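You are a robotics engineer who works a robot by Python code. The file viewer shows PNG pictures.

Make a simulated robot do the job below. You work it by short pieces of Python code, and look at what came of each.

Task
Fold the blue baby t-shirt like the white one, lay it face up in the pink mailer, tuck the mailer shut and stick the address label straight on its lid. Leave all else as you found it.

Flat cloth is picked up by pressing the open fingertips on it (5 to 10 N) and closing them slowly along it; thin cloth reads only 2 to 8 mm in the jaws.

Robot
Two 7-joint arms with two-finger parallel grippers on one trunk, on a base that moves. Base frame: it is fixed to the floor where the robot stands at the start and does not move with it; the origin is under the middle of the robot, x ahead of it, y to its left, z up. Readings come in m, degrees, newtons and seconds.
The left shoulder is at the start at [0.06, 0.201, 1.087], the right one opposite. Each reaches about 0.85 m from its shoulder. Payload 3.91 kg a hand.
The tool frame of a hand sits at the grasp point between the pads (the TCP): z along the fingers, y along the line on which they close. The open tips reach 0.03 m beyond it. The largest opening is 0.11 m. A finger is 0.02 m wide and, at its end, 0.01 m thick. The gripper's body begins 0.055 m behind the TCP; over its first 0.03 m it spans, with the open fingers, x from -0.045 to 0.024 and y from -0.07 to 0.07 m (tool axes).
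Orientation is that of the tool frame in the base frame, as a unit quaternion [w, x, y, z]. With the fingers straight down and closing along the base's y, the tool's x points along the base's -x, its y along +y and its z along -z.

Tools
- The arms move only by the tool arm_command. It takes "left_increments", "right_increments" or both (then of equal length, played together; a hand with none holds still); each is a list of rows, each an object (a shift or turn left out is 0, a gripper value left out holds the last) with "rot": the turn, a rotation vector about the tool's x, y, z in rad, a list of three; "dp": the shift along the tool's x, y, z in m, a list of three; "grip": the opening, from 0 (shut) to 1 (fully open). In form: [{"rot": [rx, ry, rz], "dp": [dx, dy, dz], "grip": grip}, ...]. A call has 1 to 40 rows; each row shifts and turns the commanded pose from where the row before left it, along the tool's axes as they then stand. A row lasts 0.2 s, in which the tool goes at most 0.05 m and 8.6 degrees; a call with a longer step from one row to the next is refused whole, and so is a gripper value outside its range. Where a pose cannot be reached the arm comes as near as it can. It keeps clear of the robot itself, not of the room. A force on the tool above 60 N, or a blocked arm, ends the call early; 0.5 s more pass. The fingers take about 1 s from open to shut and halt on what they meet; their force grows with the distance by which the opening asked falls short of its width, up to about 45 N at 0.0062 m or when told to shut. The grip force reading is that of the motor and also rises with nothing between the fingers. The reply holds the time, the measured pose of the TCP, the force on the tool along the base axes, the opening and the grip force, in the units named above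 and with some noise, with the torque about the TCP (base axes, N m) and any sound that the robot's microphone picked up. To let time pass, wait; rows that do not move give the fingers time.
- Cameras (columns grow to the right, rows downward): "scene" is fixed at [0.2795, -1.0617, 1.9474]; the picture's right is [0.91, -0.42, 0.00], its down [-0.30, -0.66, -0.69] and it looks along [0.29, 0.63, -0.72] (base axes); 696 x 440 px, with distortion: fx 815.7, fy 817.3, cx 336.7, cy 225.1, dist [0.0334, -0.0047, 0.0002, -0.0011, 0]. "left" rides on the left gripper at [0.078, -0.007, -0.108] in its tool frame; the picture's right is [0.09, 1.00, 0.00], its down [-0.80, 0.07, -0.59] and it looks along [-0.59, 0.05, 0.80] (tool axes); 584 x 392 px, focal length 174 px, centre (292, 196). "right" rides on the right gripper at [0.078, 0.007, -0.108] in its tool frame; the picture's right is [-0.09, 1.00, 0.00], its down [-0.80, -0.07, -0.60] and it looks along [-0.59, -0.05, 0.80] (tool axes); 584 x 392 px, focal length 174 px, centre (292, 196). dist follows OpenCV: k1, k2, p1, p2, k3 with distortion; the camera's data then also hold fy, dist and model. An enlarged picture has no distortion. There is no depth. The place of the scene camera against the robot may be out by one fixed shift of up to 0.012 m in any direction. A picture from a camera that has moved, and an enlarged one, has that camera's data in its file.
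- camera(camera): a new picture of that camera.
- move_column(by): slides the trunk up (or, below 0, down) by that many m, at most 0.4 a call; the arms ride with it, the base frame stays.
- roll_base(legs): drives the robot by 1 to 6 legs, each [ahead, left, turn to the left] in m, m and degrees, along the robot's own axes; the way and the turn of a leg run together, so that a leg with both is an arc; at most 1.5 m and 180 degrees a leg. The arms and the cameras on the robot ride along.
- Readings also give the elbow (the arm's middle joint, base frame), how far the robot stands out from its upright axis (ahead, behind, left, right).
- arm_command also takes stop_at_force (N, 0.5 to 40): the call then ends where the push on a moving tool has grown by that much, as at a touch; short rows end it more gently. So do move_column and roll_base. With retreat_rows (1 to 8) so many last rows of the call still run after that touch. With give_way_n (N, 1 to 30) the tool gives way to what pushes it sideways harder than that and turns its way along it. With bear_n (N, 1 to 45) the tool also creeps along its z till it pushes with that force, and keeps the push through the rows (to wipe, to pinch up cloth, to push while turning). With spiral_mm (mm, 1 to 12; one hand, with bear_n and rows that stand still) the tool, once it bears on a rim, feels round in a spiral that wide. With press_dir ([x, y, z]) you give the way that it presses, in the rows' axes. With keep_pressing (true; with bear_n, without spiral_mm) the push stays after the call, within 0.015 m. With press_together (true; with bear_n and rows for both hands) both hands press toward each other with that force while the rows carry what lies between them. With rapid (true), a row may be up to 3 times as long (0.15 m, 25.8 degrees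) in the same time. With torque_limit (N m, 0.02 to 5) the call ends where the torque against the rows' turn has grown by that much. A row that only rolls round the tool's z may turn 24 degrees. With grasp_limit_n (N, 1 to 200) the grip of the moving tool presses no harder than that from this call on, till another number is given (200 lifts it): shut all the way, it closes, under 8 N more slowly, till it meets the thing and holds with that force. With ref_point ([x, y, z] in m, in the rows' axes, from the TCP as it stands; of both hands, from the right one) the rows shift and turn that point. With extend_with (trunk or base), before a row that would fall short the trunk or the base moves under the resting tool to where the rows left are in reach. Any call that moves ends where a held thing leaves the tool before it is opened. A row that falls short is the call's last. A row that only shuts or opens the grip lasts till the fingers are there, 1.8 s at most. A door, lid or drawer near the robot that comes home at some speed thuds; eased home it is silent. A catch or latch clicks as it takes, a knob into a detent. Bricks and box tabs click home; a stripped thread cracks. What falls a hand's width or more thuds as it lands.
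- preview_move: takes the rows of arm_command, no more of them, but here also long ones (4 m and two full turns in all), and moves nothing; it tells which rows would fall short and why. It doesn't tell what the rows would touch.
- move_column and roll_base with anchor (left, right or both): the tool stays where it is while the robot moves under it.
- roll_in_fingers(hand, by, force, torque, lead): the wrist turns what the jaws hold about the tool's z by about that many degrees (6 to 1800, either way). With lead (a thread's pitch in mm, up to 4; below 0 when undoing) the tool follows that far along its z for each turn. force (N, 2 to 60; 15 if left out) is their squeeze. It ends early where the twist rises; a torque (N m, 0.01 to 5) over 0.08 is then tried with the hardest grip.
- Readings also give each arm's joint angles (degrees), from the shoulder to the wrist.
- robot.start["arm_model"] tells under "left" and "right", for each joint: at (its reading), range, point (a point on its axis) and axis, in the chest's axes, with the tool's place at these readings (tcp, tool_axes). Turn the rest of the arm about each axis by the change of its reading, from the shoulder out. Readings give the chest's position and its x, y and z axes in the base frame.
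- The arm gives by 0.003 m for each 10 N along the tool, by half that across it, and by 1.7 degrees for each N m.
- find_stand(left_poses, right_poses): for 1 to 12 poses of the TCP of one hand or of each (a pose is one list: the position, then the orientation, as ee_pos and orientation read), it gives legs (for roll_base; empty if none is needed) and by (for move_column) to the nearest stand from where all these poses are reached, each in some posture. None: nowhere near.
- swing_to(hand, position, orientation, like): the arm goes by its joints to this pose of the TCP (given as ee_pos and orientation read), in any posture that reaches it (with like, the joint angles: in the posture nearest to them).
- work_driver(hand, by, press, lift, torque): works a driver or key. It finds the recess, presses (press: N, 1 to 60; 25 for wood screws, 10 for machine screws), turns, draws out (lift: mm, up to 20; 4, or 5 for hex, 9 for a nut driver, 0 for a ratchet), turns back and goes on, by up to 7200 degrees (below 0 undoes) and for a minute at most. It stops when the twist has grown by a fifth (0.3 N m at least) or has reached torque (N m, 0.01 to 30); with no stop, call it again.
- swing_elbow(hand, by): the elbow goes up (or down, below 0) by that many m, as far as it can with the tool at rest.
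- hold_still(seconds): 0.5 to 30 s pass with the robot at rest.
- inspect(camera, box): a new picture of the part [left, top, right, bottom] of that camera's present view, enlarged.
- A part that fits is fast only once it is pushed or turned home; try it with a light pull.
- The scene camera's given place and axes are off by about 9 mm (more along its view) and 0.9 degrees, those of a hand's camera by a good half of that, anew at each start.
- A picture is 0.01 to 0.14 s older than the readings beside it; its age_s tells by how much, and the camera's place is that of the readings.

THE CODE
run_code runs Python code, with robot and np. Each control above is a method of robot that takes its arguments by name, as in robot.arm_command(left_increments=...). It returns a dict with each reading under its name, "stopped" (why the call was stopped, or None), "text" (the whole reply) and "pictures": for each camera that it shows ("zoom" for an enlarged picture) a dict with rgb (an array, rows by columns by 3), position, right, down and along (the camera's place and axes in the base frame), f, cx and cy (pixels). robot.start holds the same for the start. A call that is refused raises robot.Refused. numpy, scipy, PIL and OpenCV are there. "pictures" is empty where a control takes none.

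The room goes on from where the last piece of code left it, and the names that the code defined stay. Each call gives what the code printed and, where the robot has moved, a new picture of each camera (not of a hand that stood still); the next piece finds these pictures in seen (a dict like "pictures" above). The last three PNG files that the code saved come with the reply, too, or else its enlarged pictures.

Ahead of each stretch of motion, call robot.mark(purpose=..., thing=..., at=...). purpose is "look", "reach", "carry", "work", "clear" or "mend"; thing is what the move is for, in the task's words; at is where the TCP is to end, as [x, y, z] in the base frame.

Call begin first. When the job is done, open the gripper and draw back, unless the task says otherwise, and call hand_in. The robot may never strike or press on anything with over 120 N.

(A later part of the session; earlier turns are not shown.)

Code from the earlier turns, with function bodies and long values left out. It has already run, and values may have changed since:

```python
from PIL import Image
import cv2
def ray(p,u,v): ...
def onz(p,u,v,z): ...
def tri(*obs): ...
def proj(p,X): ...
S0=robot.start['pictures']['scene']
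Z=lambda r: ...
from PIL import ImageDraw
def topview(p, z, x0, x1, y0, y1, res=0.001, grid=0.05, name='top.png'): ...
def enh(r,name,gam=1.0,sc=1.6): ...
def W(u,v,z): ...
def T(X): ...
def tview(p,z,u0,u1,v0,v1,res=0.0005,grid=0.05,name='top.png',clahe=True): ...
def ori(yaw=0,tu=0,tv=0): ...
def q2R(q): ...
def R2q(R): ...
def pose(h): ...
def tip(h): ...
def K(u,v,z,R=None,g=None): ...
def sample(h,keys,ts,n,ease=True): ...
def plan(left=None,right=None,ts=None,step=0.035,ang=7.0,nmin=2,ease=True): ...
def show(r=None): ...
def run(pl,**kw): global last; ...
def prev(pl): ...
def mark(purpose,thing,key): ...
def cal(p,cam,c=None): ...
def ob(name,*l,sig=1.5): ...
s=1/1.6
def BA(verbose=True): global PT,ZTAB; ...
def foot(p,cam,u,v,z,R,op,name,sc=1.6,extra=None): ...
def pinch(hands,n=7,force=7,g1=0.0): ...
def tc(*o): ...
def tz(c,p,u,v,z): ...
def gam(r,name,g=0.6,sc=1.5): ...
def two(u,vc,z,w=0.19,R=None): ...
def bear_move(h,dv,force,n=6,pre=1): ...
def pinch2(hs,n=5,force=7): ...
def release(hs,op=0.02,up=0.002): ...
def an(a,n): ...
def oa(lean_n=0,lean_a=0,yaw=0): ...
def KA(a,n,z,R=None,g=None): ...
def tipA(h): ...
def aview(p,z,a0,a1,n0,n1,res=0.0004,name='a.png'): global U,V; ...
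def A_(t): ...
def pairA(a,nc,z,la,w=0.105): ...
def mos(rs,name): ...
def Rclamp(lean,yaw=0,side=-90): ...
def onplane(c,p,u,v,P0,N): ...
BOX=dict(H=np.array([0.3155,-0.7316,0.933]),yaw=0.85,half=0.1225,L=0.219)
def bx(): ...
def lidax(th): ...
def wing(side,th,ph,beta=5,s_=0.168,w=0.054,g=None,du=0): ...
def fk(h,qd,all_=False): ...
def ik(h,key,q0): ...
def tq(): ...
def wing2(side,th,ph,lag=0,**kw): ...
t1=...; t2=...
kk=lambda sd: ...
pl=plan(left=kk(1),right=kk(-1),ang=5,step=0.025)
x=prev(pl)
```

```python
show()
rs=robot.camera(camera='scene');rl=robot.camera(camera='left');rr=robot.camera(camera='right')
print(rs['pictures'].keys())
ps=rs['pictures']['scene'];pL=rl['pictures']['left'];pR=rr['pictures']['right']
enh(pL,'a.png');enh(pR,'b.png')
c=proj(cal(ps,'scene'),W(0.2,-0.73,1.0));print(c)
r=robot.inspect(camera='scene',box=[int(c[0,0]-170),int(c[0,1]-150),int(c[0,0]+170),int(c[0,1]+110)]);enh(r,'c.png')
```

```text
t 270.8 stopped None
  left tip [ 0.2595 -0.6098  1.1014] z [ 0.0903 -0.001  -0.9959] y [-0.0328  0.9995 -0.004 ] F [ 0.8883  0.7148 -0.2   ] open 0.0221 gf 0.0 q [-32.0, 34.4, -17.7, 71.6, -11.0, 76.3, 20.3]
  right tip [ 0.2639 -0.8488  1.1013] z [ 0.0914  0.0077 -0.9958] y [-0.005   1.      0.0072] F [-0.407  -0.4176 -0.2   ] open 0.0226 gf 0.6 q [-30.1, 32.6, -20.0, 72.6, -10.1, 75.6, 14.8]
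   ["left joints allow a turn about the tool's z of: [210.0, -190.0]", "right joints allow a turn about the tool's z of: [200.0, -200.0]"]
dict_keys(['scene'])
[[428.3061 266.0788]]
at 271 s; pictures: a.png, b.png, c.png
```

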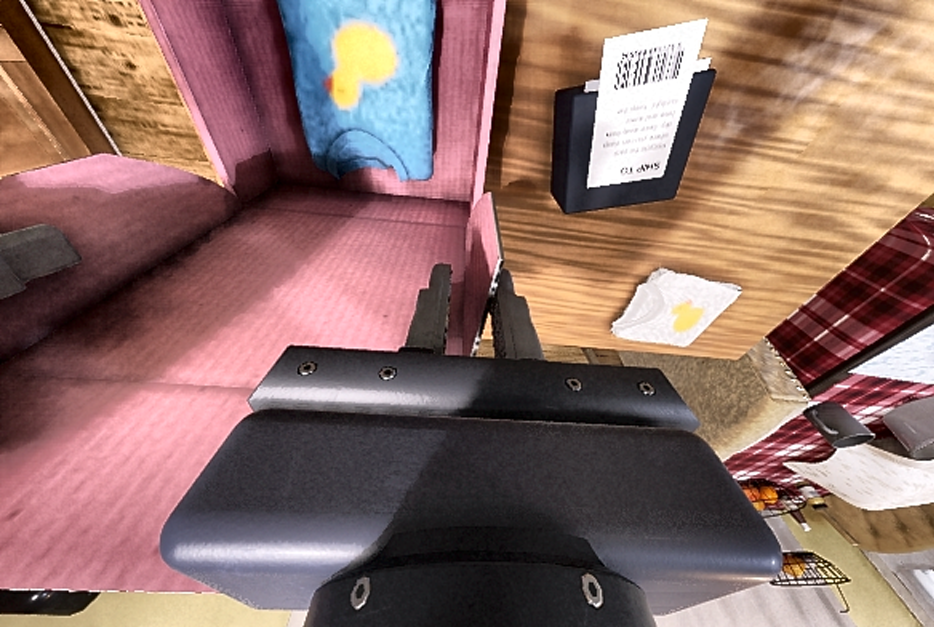

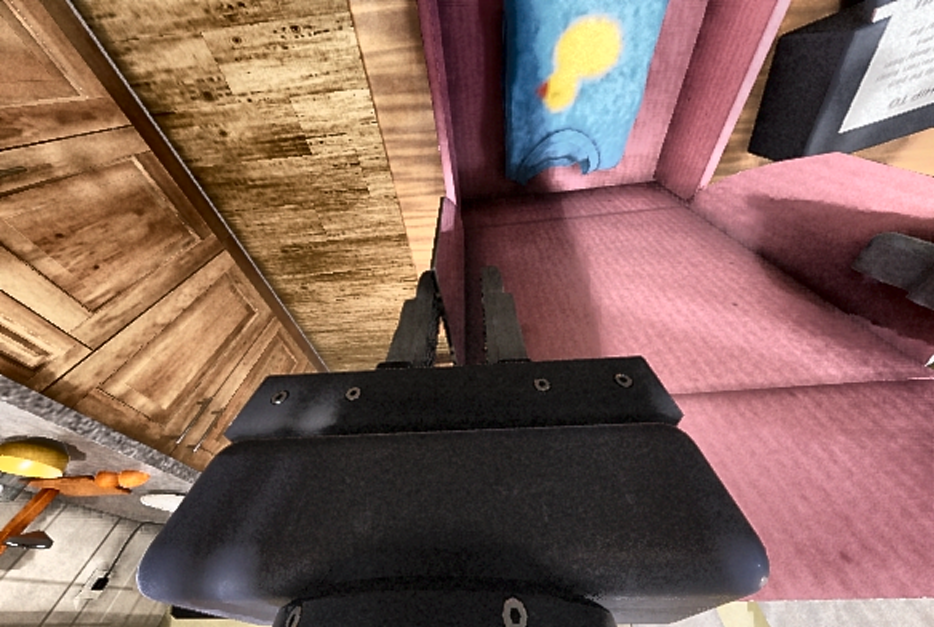

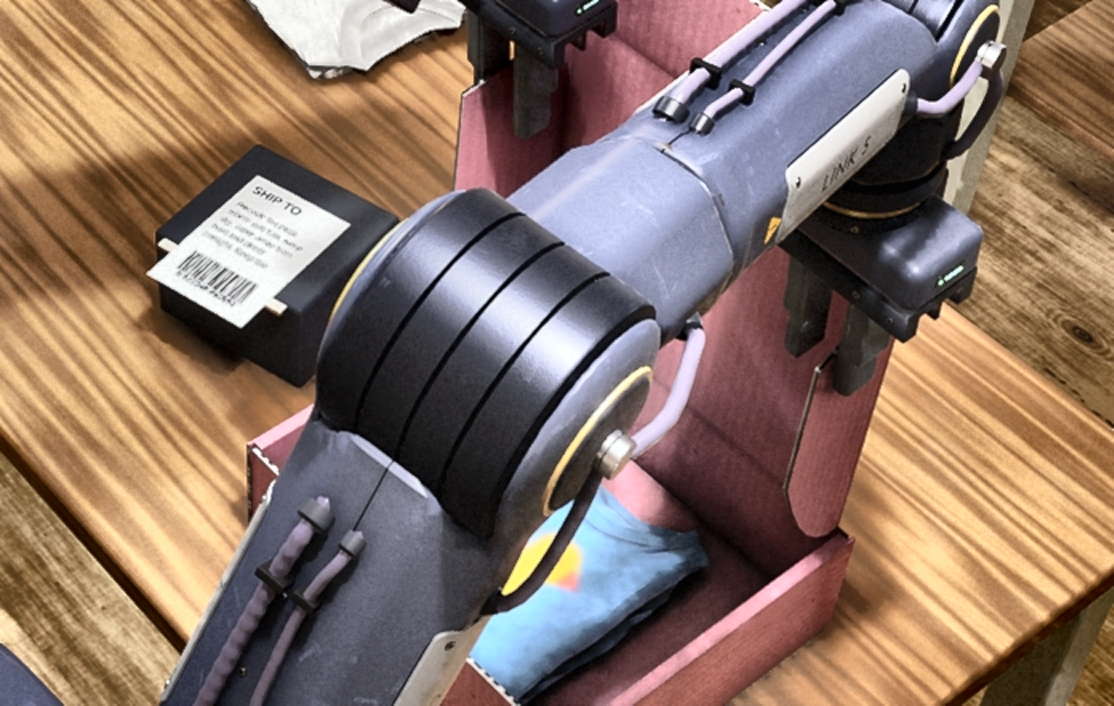

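```python
BOX.update(H=np.array([0.3095,-0.7315,0.934]),yaw=1.6)
kk=lambda sd:[wing2(sd,90,100,0,beta=4,s_=0.166,g=0.05)]
pl=plan(left=kk(1),right=kk(-1),ang=4,step=0.008,nmin=4)
for sd in (1,-1): print(T(kk(sd)[0][0]),T(wing2(sd,62,100,0,beta=3,s_=0.166)[0]))
mark('work','pink mailer',wing2(1,62,100,0,beta=3,s_=0.166))
run(pl);tq()
k2=lambda sd:[wing2(sd,t_,100,0,beta=3,s_=0.166) for t_ in (80,70,62)]
pl=plan(left=k2(1),right=k2(-1),ang=4,step=0.015)
run(pl);tq()
```

```text
[ 0.2532 -0.6199  1.1   ] [ 0.1815 -0.6219  1.0556]
[ 0.2595 -0.8461  1.1   ] [ 0.1878 -0.8481  1.0556]
t 272.1 stopped None
  left tip [ 0.2527 -0.62    1.1   ] z [ 0.0722  0.0128 -0.9973] y [-0.1982  0.9802 -0.0017] F [ 0.6087  1.7057 -0.6   ] open 0.0061 gf 0.7 q [-34.5, 35.2, -19.6, 71.6, -10.1, 77.3, 30.7]
  right tip [ 0.2593 -0.8469  1.1002] z [ 0.0707 -0.0136 -0.9974] y [ 0.1476  0.989  -0.003 ] F [-0.6653 -1.0758  0.5   ] open 0.0078 gf 0.8 q [-31.7, 33.4, -21.9, 72.3, -9.6, 77.0, 23.6]
   ["left joints allow a turn about the tool's z of: [220.0, -180.0]", "right joints allow a turn about the tool's z of: [190.0, -210.0]"]
    left F [ 0.6087  1.7057 -0.6   ] M [0.0207 0.0876 0.    ]
    right F [-0.6653 -1.0758  0.5   ] M [-0.0338 -0.0126  0.02  ]
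t 274.4 stopped None
  left tip [ 0.1817 -0.6224  1.056 ] z [ 0.5095  0.0272 -0.8601] y [-0.1803  0.9807 -0.0759] F [ 1.4952  0.6741 -0.3   ] open 0.0059 gf 0.0 q [-56.3, 17.2, -29.7, 115.6, -40.7, 37.2, 65.1]
  right tip [ 0.1873 -0.8471  1.0552] z [ 0.5138  0.0064 -0.8579] y [0.1275 0.9883 0.0837] F [ 0.023   0.0973 -0.2   ] open 0.0056 gf 0.0 q [-50.8, 12.4, -30.8, 117.8, -40.3, 34.2, 55.8]
   ["left joints allow a turn about the tool's z of: [250.0, -200.0]", "right joints allow a turn about the tool's z of: [210.0, -230.0]"]
    left F [ 1.4952  0.6741 -0.3   ] M [-0.0817  0.1324 -0.05  ]
    right F [ 0.023   0.0973 -0.2   ] M [-0.0023 -0.0097  0.01  ]
at 274 s; pictures: scene, right, left
```

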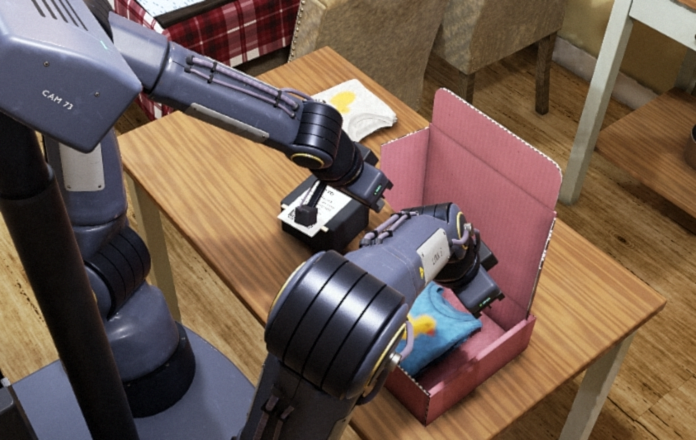

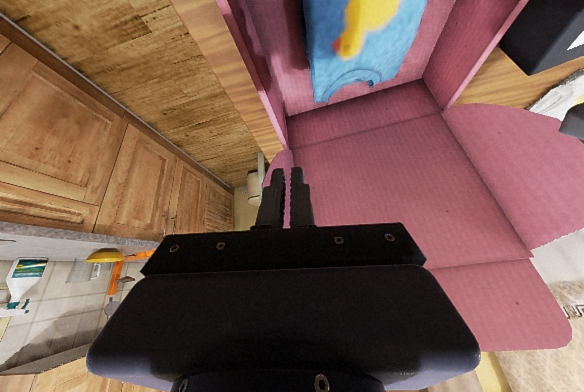

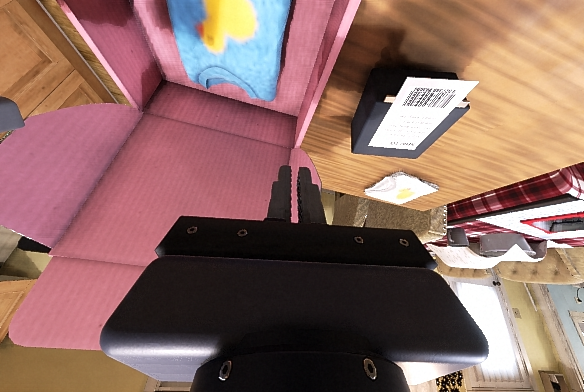

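```python
rs=robot.camera(camera='scene');rl=robot.camera(camera='left');rr=robot.camera(camera='right')
ps=rs['pictures']['scene'];pL=rl['pictures']['left'];pR=rr['pictures']['right']
enh(pL,'a.png');enh(pR,'b.png')
rz=robot.inspect(camera='scene',box=[340,70,600,434]);enh(rz,'c.png',sc=2.5);print(Z(rz)['rgb'].shape)
```

```text
(441, 696, 3)
at 274 s; pictures: a.png, b.png, c.png
```

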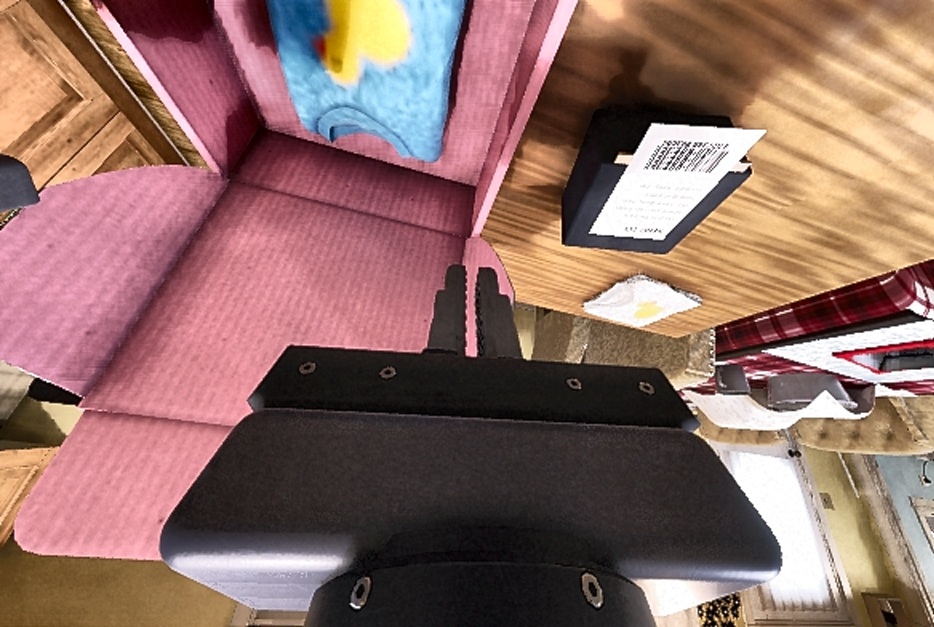

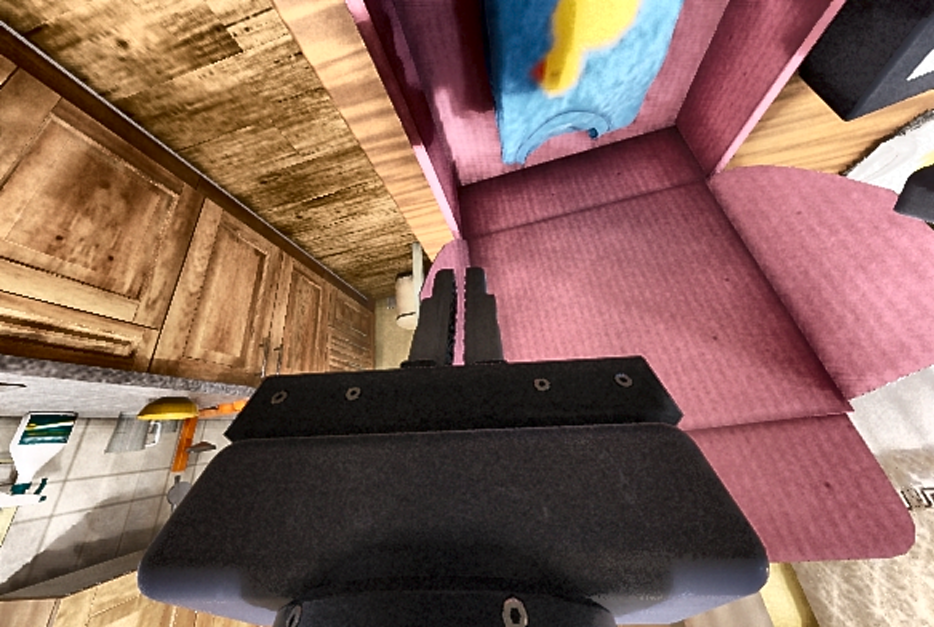

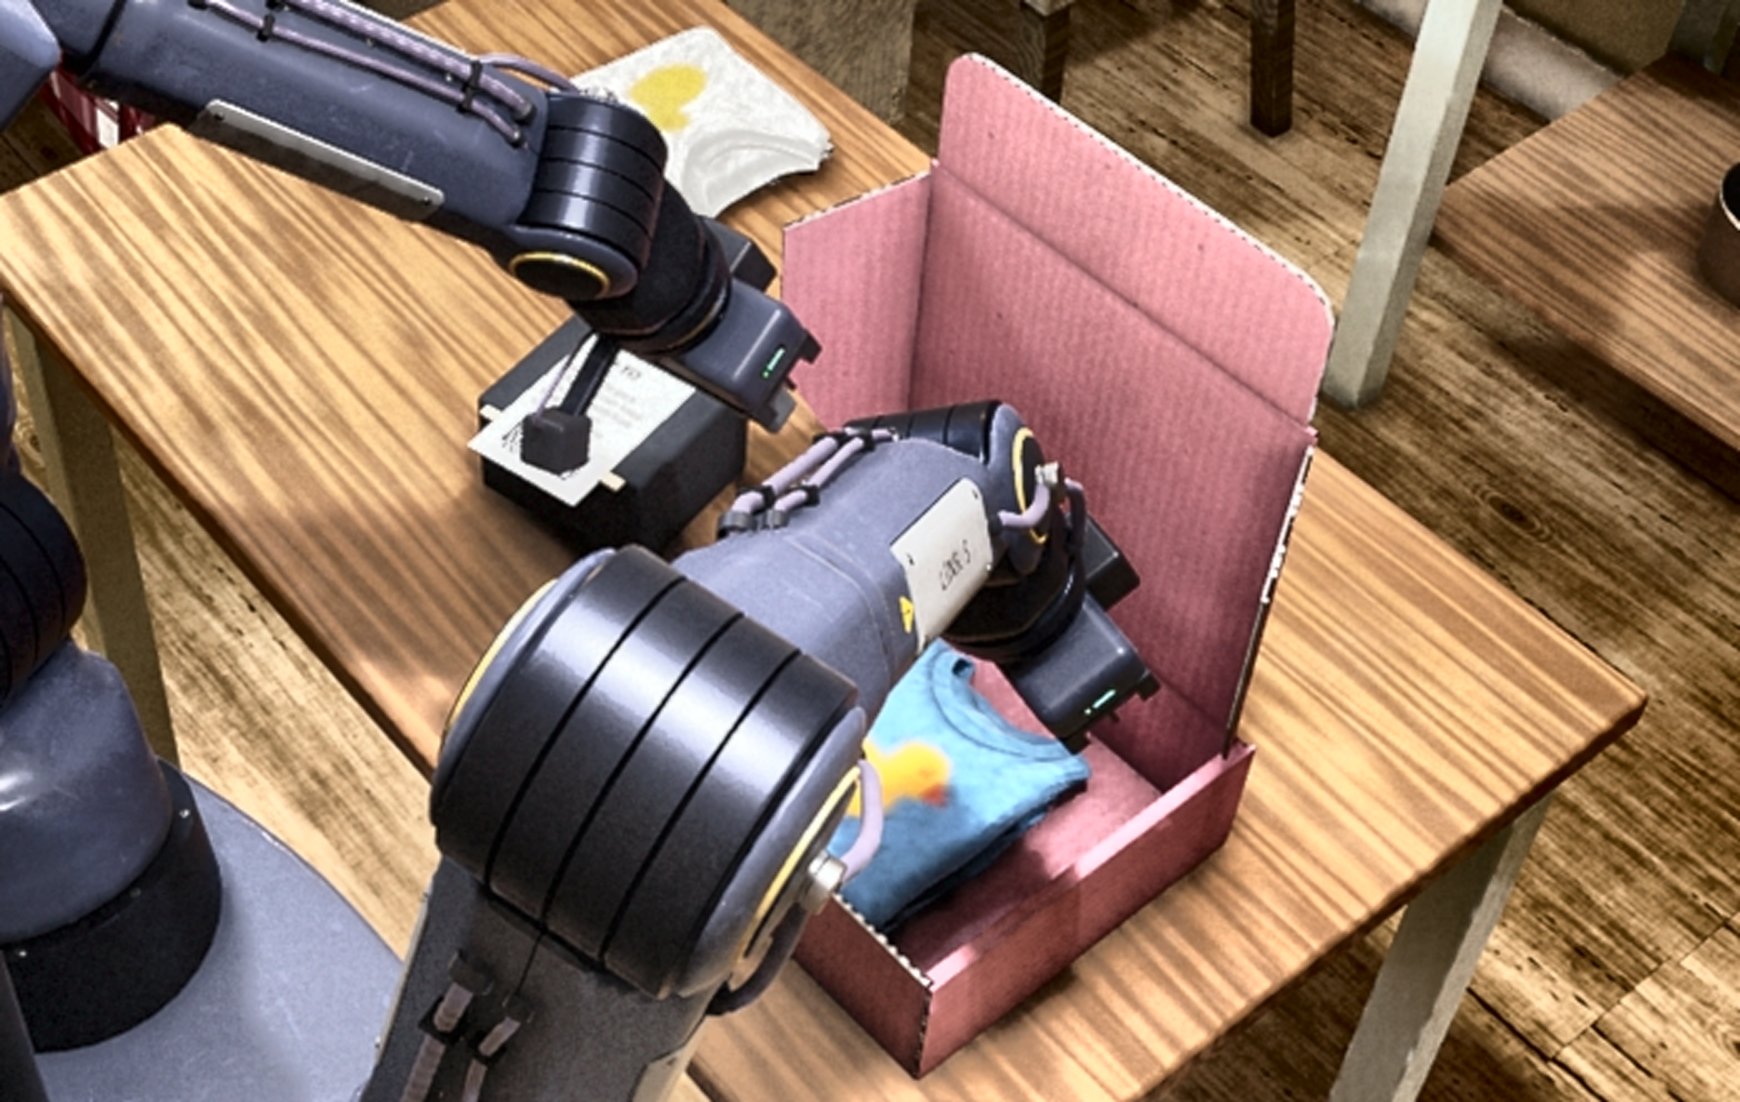

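```python
def model(th,phL,phR,ps_,H=None,yaw=None):
    old=dict(BOX)
    if H is not None: BOX['H']=np.array(H,float)
    if yaw is not None: BOX['yaw']=yaw
    bu,bv,bz=bx();es,en,_=lidax(th);H=BOX['H'];hf=BOX['half'];L=BOX['L']
    P={}
    P['lid']=[H+bv*hf,H+bv*hf+es*L,H-bv*hf+es*L,H-bv*hf,H+bv*hf]
    for sd,ph,nm in ((1,phL,'wl'),(-1,phR,'wr')):
        f=np.radians(ph);ew=np.cos(f)*sd*bv+np.sin(f)*en
        P[nm]=[H+sd*hf*bv+es*s+ew*w for s,w in WOUT]
    a=np.radians(ps_);ef=np.cos(a)*es+np.sin(a)*en;C=H+es*L
    rc=0.025;arc=[(0.077-rc+rc*np.sin(t),0.12-rc+rc*np.cos(t)) for t in np.linspace(0,np.pi/2,5)]
    o=[(0,0.12)]+arc;o=o+[(r,-v) for r,v in o[::-1]]
    P['flap']=[C+ef*r+bv*v for r,v in o]
    D=BOX.get('D',0.222)
    P['rim']=[H+bv*0.1335,H+bv*0.1335-bu*D,H-bv*0.1335-bu*D,H-bv*0.1335]
    P['rimi']=[H+bv*0.1245,H+bv*0.1245-bu*(D-.003),H-bv*0.1245-bu*(D-.003),H-bv*0.1245]
    P['bot']=[p-bz*0.083 for p in P['rim']]
    for i in range(4):P['e%d'%i]=[P['rim'][i],P['bot'][i]]
    BOX.clear();BOX.update(old)
    return P
WOUT=[(0.005,0),(0.098,0.073),(0.186,0.073),(0.213,0)]
def over(p,cam,M,name,sc=1.6,keys=None):
    q=cal(p,cam);im=np.ascontiguousarray(p['rgb'])
    lab=cv2.cvtColor(im,cv2.COLOR_RGB2LAB);lab[...,0]=cv2.createCLAHE(2.0,(3,3)).apply(lab[...,0]);im=cv2.cvtColor(lab,cv2.COLOR_LAB2RGB)
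    I=Image.fromarray(cv2.resize(im,None,fx=sc,fy=sc,interpolation=cv2.INTER_CUBIC));D=ImageDraw.Draw(I)
    for k,pts in M.items():
        if keys and k not in keys: continue
        for a,b in zip(pts[:-1],pts[1:]):
            X=np.array([W(*(a+(b-a)*t)) for t in np.linspace(0,1,12)])
            X=X[(X-q['position'])@q['along']>0.02]
            if len(X)>1: D.line([tuple(x) for x in (proj(q,X)+0.5)*sc-0.5],fill=(0,255,0),width=1)
    I.save(name)
M=model(90,70,70,0)
over(pL,'left',M,'a.png',2.2);over(pR,'right',M,'b.png',2.2);over(Z(rz),'scene',M,'c.png',2.2)
```

```text
at 274 s; pictures: a.png, b.png, c.png
```

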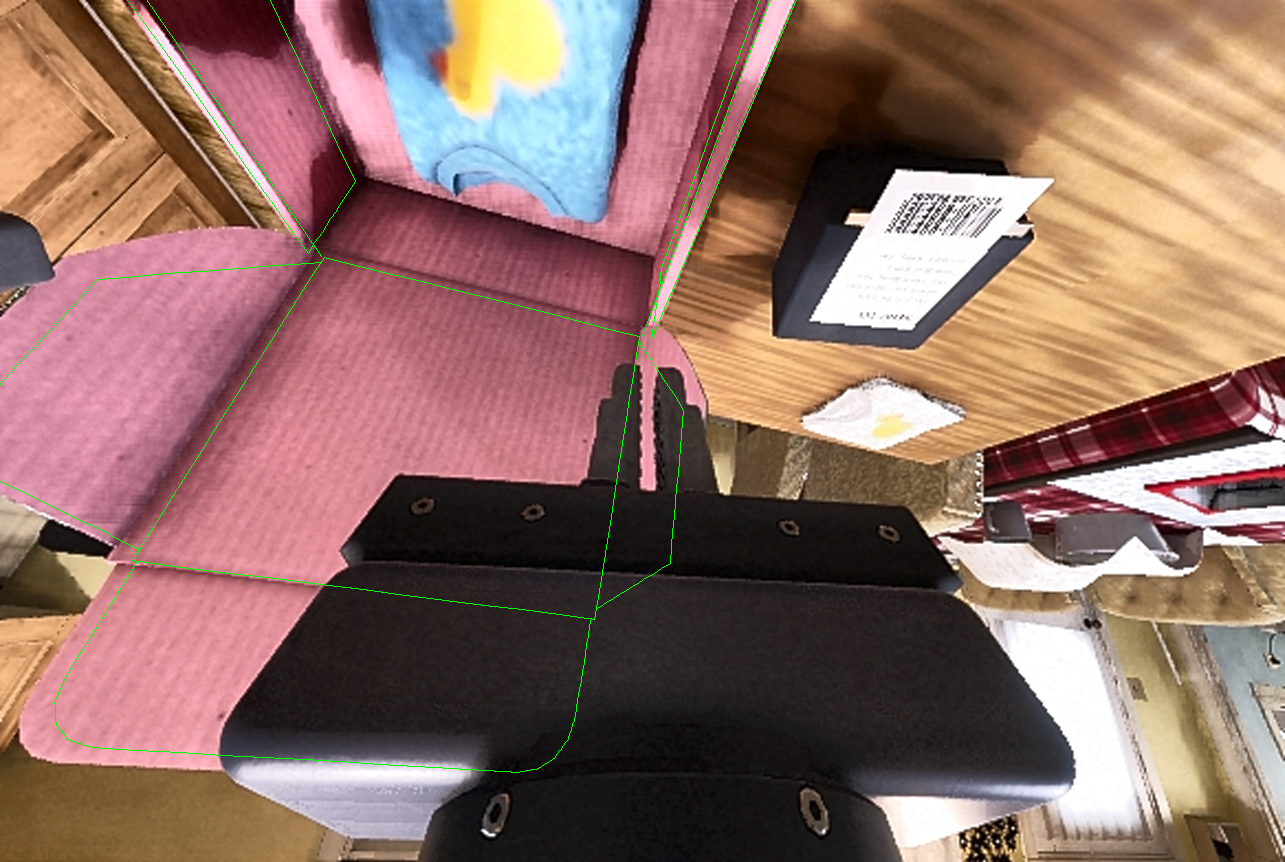

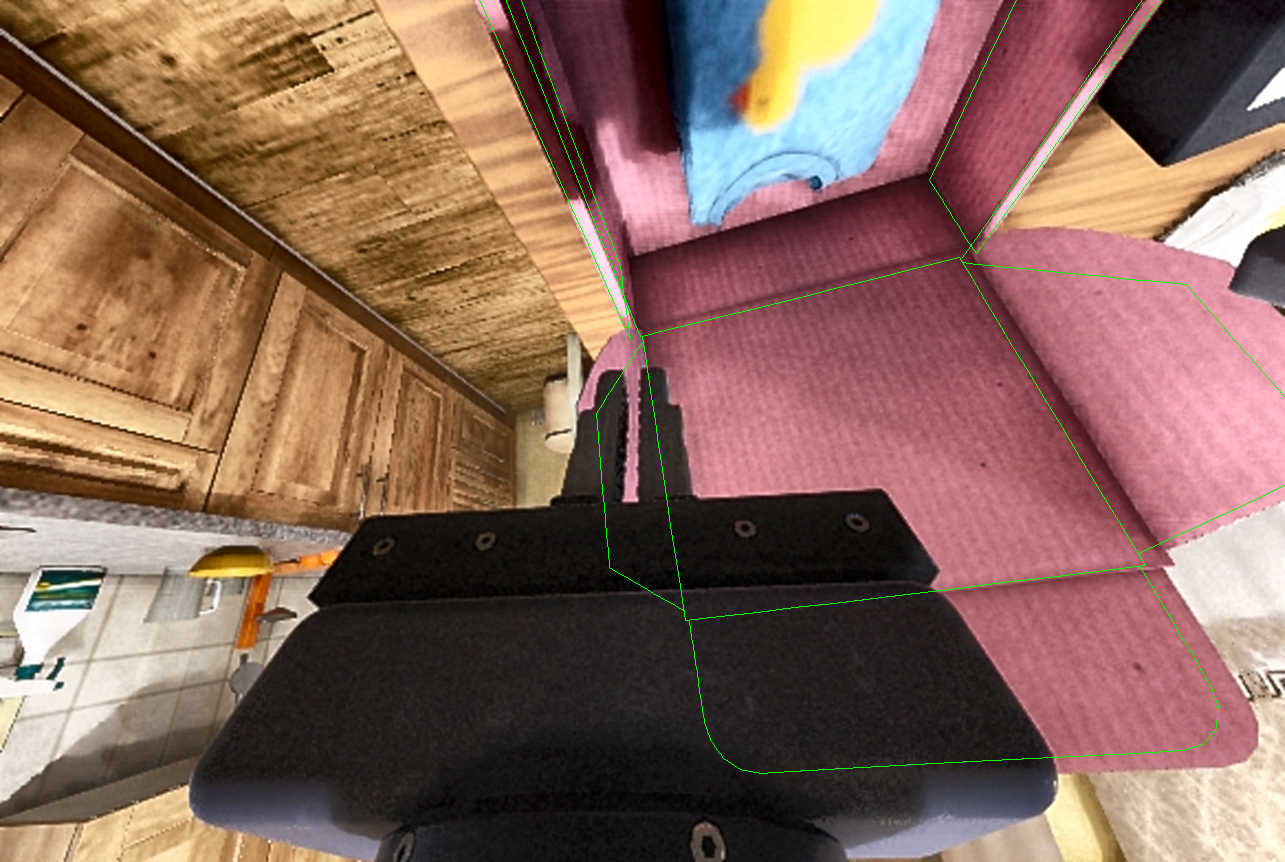

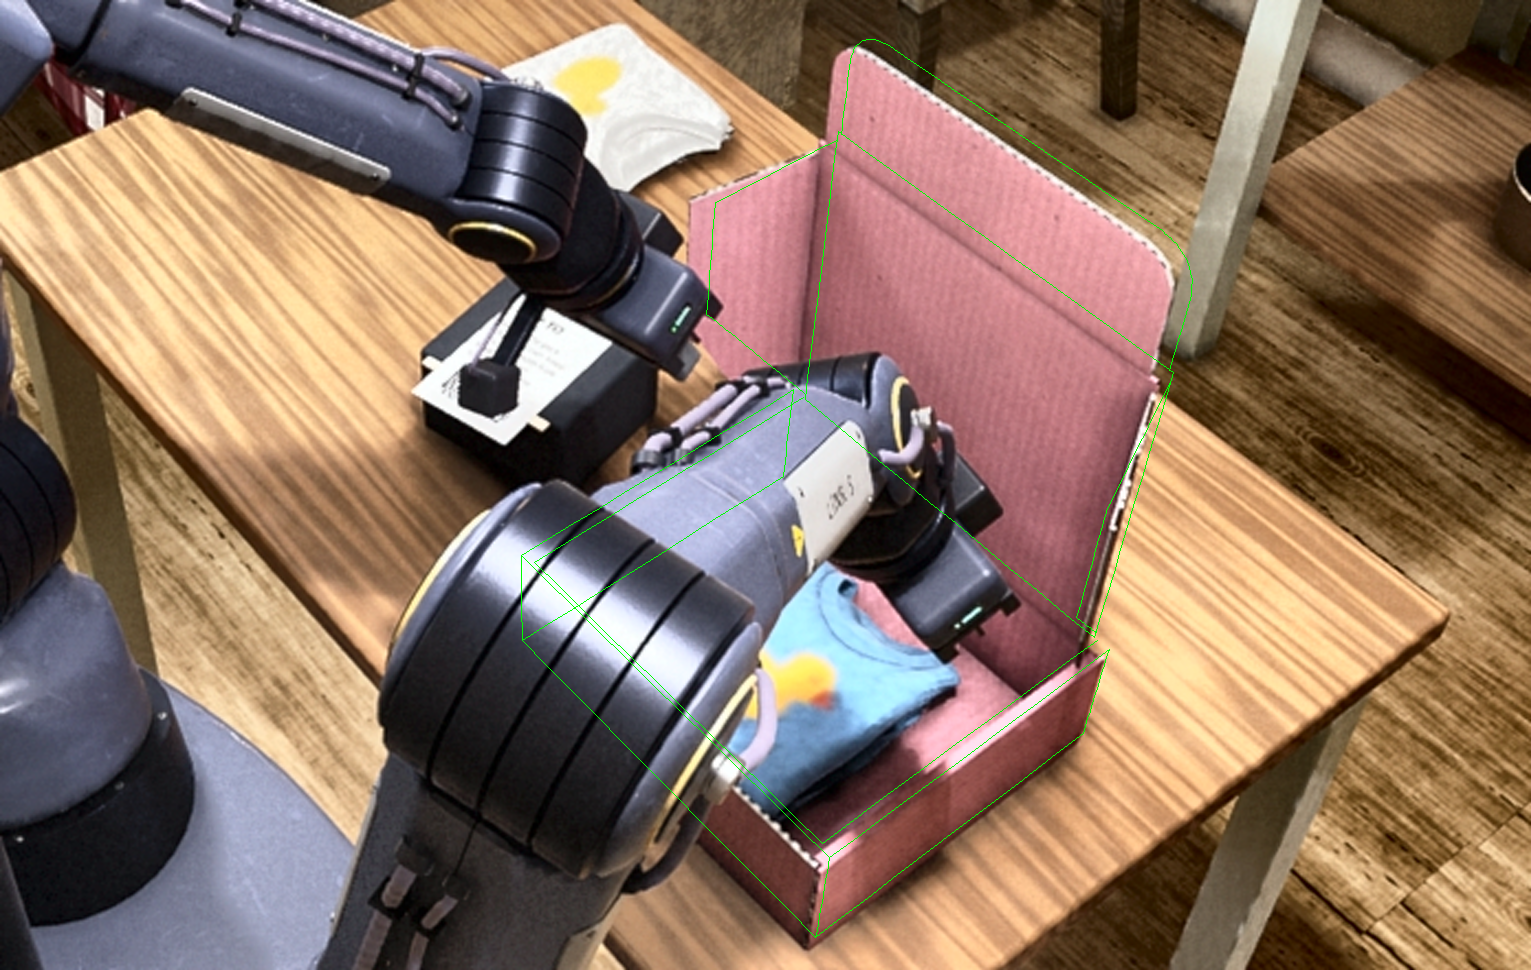

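```python
s=1/2.2;zs=Z(rz)
f=lambda a,b:((a+.5)*s-.5,(b+.5)*s-.5)
print('lid R corner',tc(('left',pL,*f(107,560)),('scene',zs,*f(1156,378))))
print('lid L corner',tc(('right',pR,*f(1174,566)),('scene',zs,*f(826,141))))
print('front right bottom',tz('scene',zs,*f(808,947),0.851),'top',tz('scene',zs,*f(820,868),0.934),'back right top',tz('scene',zs,*f(1104,654),0.934))
print('wing L top outer z1.12',tz('scene',zs,*f(691,200),1.12),tz('scene',zs,*f(691,200),1.125))
print('wing R top outer z1.12',tz('scene',zs,*f(1113,528),1.12),tz('scene',zs,*f(1113,528),1.125))
print('hinge L cam',tz('left',pL,*f(330,255),0.934),tz('left',pL,*f(630,327),0.934))
print('hinge R cam',tz('right',pR,*f(650,325),0.934),tz('right',pR,*f(950,255),0.934))
print('floor/back L cam',tz('left',pL,*f(375,180),0.854),tz('left',pL,*f(650,257),0.854))
print('floor/back R cam',tz('right',pR,*f(640,257),0.854),tz('right',pR,*f(925,175),0.854))
M=model(88,65,66,0,H=[0.3045,-0.7315,0.934])
over(pL,'left',M,'a.png',2.2);over(pR,'right',M,'b.png',2.2);over(Z(rz),'scene',M,'c.png',2.2)
```

```text
lid R corner (array([ 0.3007, -0.8532,  1.1542]), [0.0014, 0.0014])
lid L corner (array([ 0.2936, -0.6102,  1.1536]), [0.0016, 0.0016])
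front right bottom [ 0.084  -0.8728  0.851 ] top [ 0.083  -0.8727  0.934 ] back right top [ 0.3087 -0.8653  0.934 ]
wing L top outer z1.12 [ 0.2274 -0.5759  1.12  ] [ 0.2236 -0.5802  1.125 ]
wing R top outer z1.12 [ 0.2377 -0.8913  1.12  ] [ 0.2337 -0.8937  1.125 ]
hinge L cam [ 0.3085 -0.8482  0.934 ] [ 0.2973 -0.6195  0.934 ]
hinge R cam [ 0.3006 -0.8453  0.934 ] [ 0.3002 -0.6187  0.934 ]
floor/back L cam [ 0.3028 -0.8452  0.854 ] [ 0.2944 -0.6126  0.854 ]
floor/back R cam [ 0.3049 -0.8448  0.854 ] [ 0.2967 -0.607   0.854 ]
at 274 s; pictures: a.png, b.png, c.png
```

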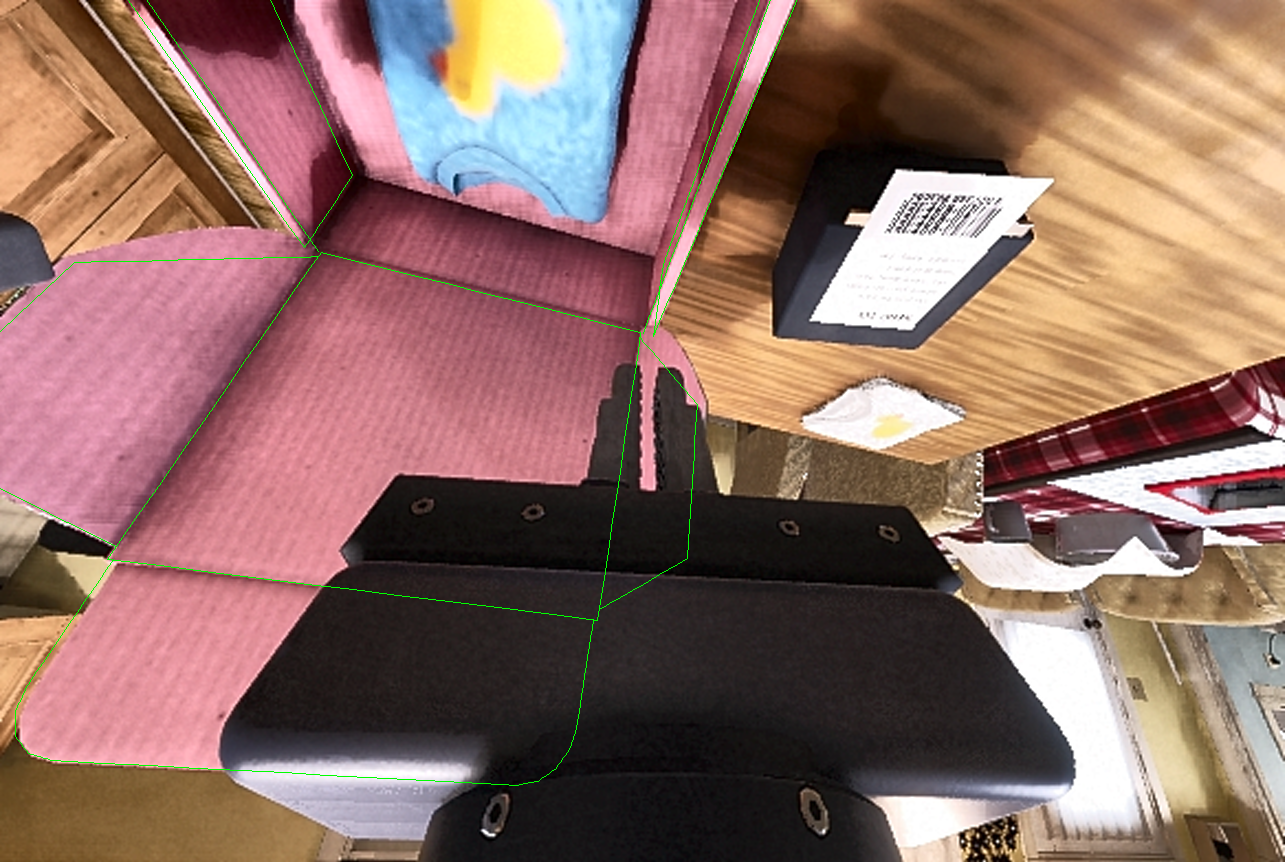

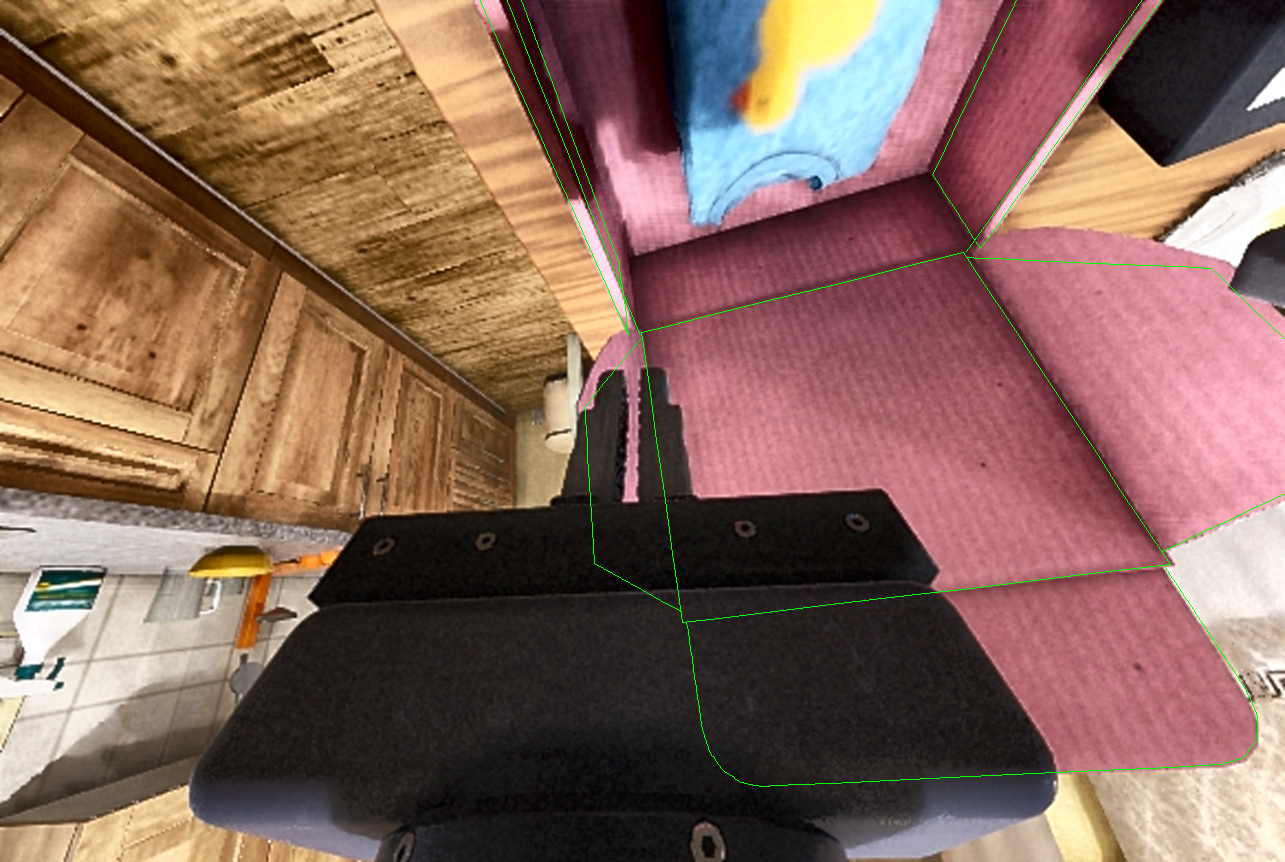

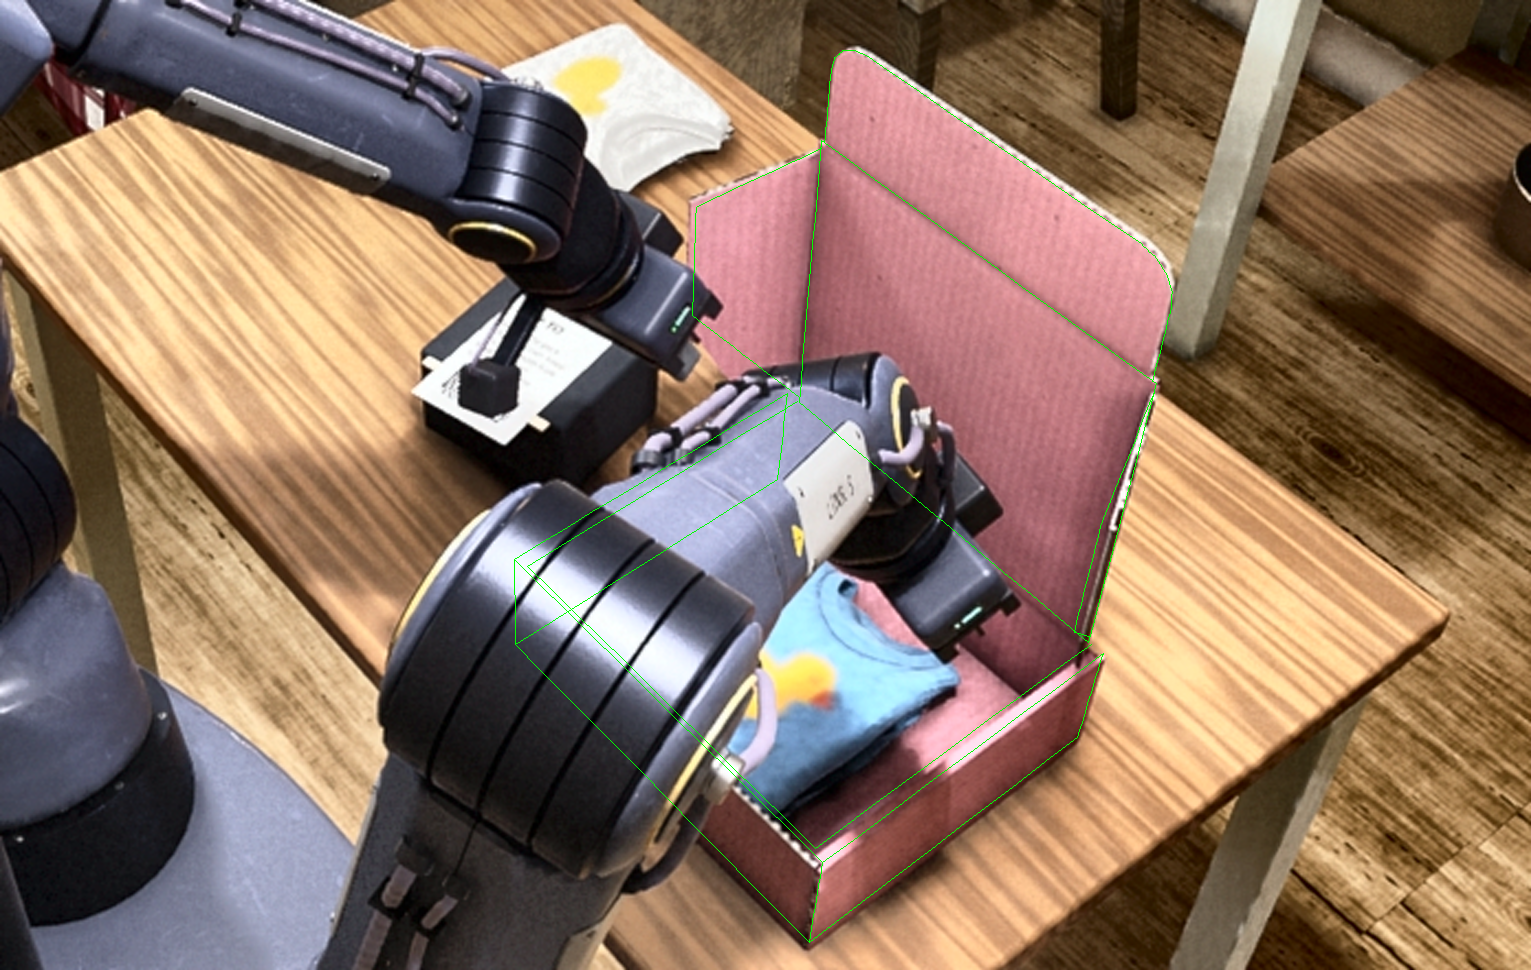

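```python
BOX.update(H=np.array([0.3045,-0.7315,0.934]),yaw=1.6,D=0.224)
S_=0.164
k1=lambda sd:[wing2(sd,88,63,0,beta=8,s_=S_-0.004,w=0.103,g=0.36),wing2(sd,88,63,0,beta=5,s_=S_,w=0.075,g=0.36),wing2(sd,88,63,0,beta=5,s_=S_,w=0.054,g=0.30)]
pl=plan(left=k1(1),right=k1(-1),ang=6,step=0.025)
x=prev(pl)
if 'every row' in x['text']:
    mark('mend','pink mailer',k1(1)[-1])
    run(pl,stop_at_force=None) if False else run(pl)
    tq()
```

```text
12 rows: every row is in reach
t 277.9 stopped None
  left tip [ 0.2461 -0.5864  1.0954] z [ 0.1123 -0.0415 -0.9928] y [0.4279 0.9038 0.0106] F [ 1.0475 -0.3504 -0.2   ] open 0.0333 gf 0.0 q [-29.3, 29.2, -16.7, 78.6, -11.1, 71.5, -8.9]
  right tip [ 0.2552 -0.8813  1.0965] z [ 0.1129  0.0435 -0.9926] y [-0.4797  0.8773 -0.0161] F [-0.3893  0.092  -0.2   ] open 0.0326 gf 0.1 q [-29.0, 28.5, -23.6, 77.8, -7.7, 71.7, -18.9]
   ["left joints allow a turn about the tool's z of: [180.0, -230.0]", "right joints allow a turn about the tool's z of: [230.0, -170.0]"]
    left F [ 1.0475 -0.3504 -0.2   ] M [ 0.0442  0.1437 -0.01  ]
    right F [-0.3893  0.092  -0.2   ] M [-0.0115 -0.0487  0.01  ]
at 278 s; pictures: scene, right, left
```

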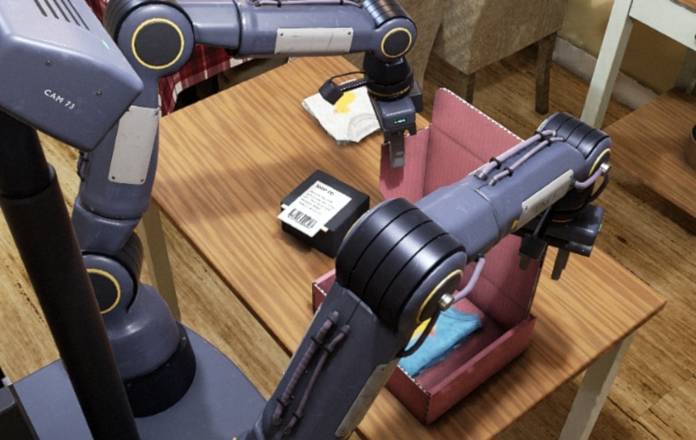

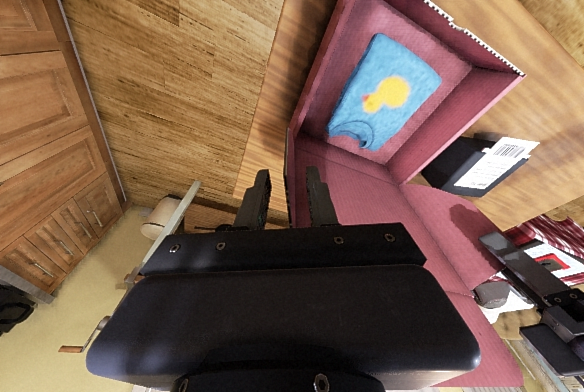

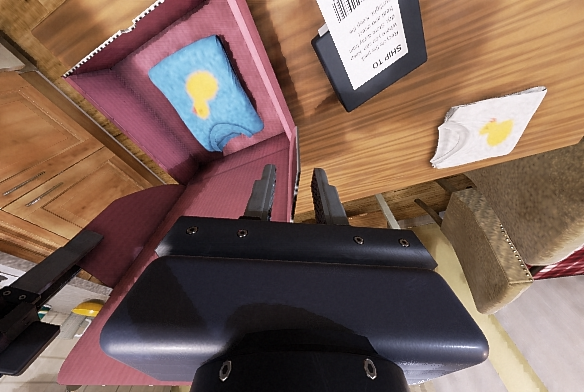

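```python
k2=lambda sd:[wing2(sd,88,75,0,beta=5,s_=S_,g=0.12),wing2(sd,88,88,0,beta=5,s_=S_,g=0.07),wing2(sd,88,100,0,beta=5,s_=S_,g=0.07)]
pl=plan(left=k2(1),right=k2(-1),ang=6,step=0.02)
for h in pl: pl[h]+= [{'grip':0.014},{}]
mark('work','pink mailer',k2(1)[-1])
run(pl,grasp_limit_n=15);tq()
```

```text
t 281.4 stopped None
  left tip [ 0.243  -0.6198  1.0964] z [ 0.1241  0.0218 -0.992 ] y [-0.1966  0.9805 -0.003 ] F [ 0.2052 -0.8706 -0.2   ] open 0.0026 gf 15.7 q [-40.1, 33.0, -25.7, 77.6, -9.2, 71.8, 30.6]
  right tip [ 0.2493 -0.8458  1.0965] z [ 0.1192 -0.0145 -0.9928] y [0.1433 0.9897 0.0027] F [0.6759 0.2512 2.2   ] open 0.0026 gf 15.6 q [-39.2, 31.7, -31.0, 78.3, -6.5, 71.3, 21.9]
   ["left joints allow a turn about the tool's z of: [220.0, -180.0]", "right joints allow a turn about the tool's z of: [190.0, -210.0]"]
    left F [ 0.2052 -0.8706 -0.2   ] M [ 0.0092  0.0389 -0.11  ]
    right F [0.6759 0.2512 2.2   ] M [-0.0143 -0.0172  0.1   ]
at 281 s; pictures: scene, right, left
```

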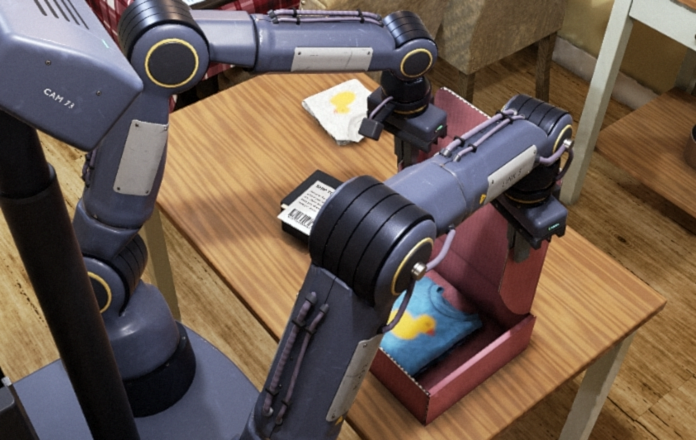

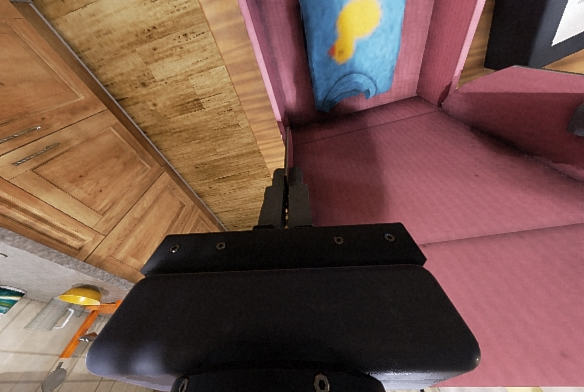

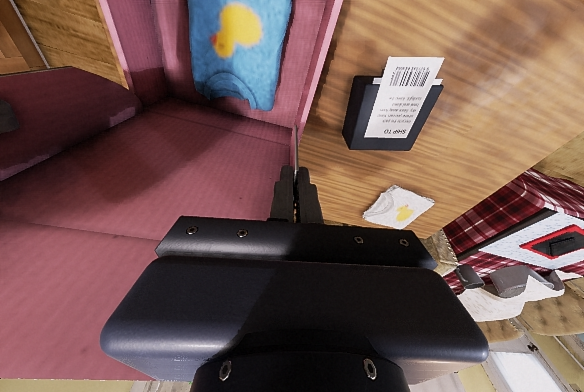

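```python
k3=lambda sd:[wing2(sd,t_,100,0,beta=5,s_=S_) for t_ in (80,71,62)]
pl=plan(left=k3(1),right=k3(-1),ang=4,step=0.015)
mark('work','pink mailer',k3(1)[-1])
run(pl);tq()
def views(M=None,box=[340,130,620,434],sc=2.0):
    global pL,pR,zs
    pL=robot.camera(camera='left')['pictures']['left'];pR=robot.camera(camera='right')['pictures']['right']
    zs=Z(robot.inspect(camera='scene',box=box))
    M=M or {}
    over(pL,'left',M,'a.png',sc);over(pR,'right',M,'b.png',sc);over(zs,'scene',M,'c.png',sc)
WOUT=[(0.003,0),(0.012,0.022),(0.035,0.046),(0.065,0.064),(0.098,0.073),(0.186,0.073),(0.213,0)]
views(model(62,100,100,0))
```

```text
t 283.6 stopped None
  left tip [ 0.1776 -0.6216  1.0549] z [ 0.5483  0.0341 -0.8356] y [-0.1841  0.9796 -0.0808] F [ 1.7747 -0.3168  2.6   ] open 0.0026 gf 15.6 q [-65.3, 18.0, -39.1, 118.4, -42.4, 33.4, 68.4]
  right tip [ 0.1837 -0.8474  1.0543] z [ 0.5484 -0.0001 -0.8362] y [0.1291 0.988  0.0845] F [-0.7431  1.2032  2.2   ] open 0.0026 gf 15.9 q [-63.7, 13.6, -44.6, 120.4, -40.4, 30.0, 57.2]
   ["left joints allow a turn about the tool's z of: [250.0, -170.0]", "right joints allow a turn about the tool's z of: [210.0, -240.0]"]
    left F [ 1.7747 -0.3168  2.6   ] M [ 0.0326 -0.0796 -0.19  ]
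    right F [-0.7431  1.2032  2.2   ] M [-0.098  -0.1104  0.13  ]
at 284 s; pictures: scene, right, left, a.png, b.png, c.png
```

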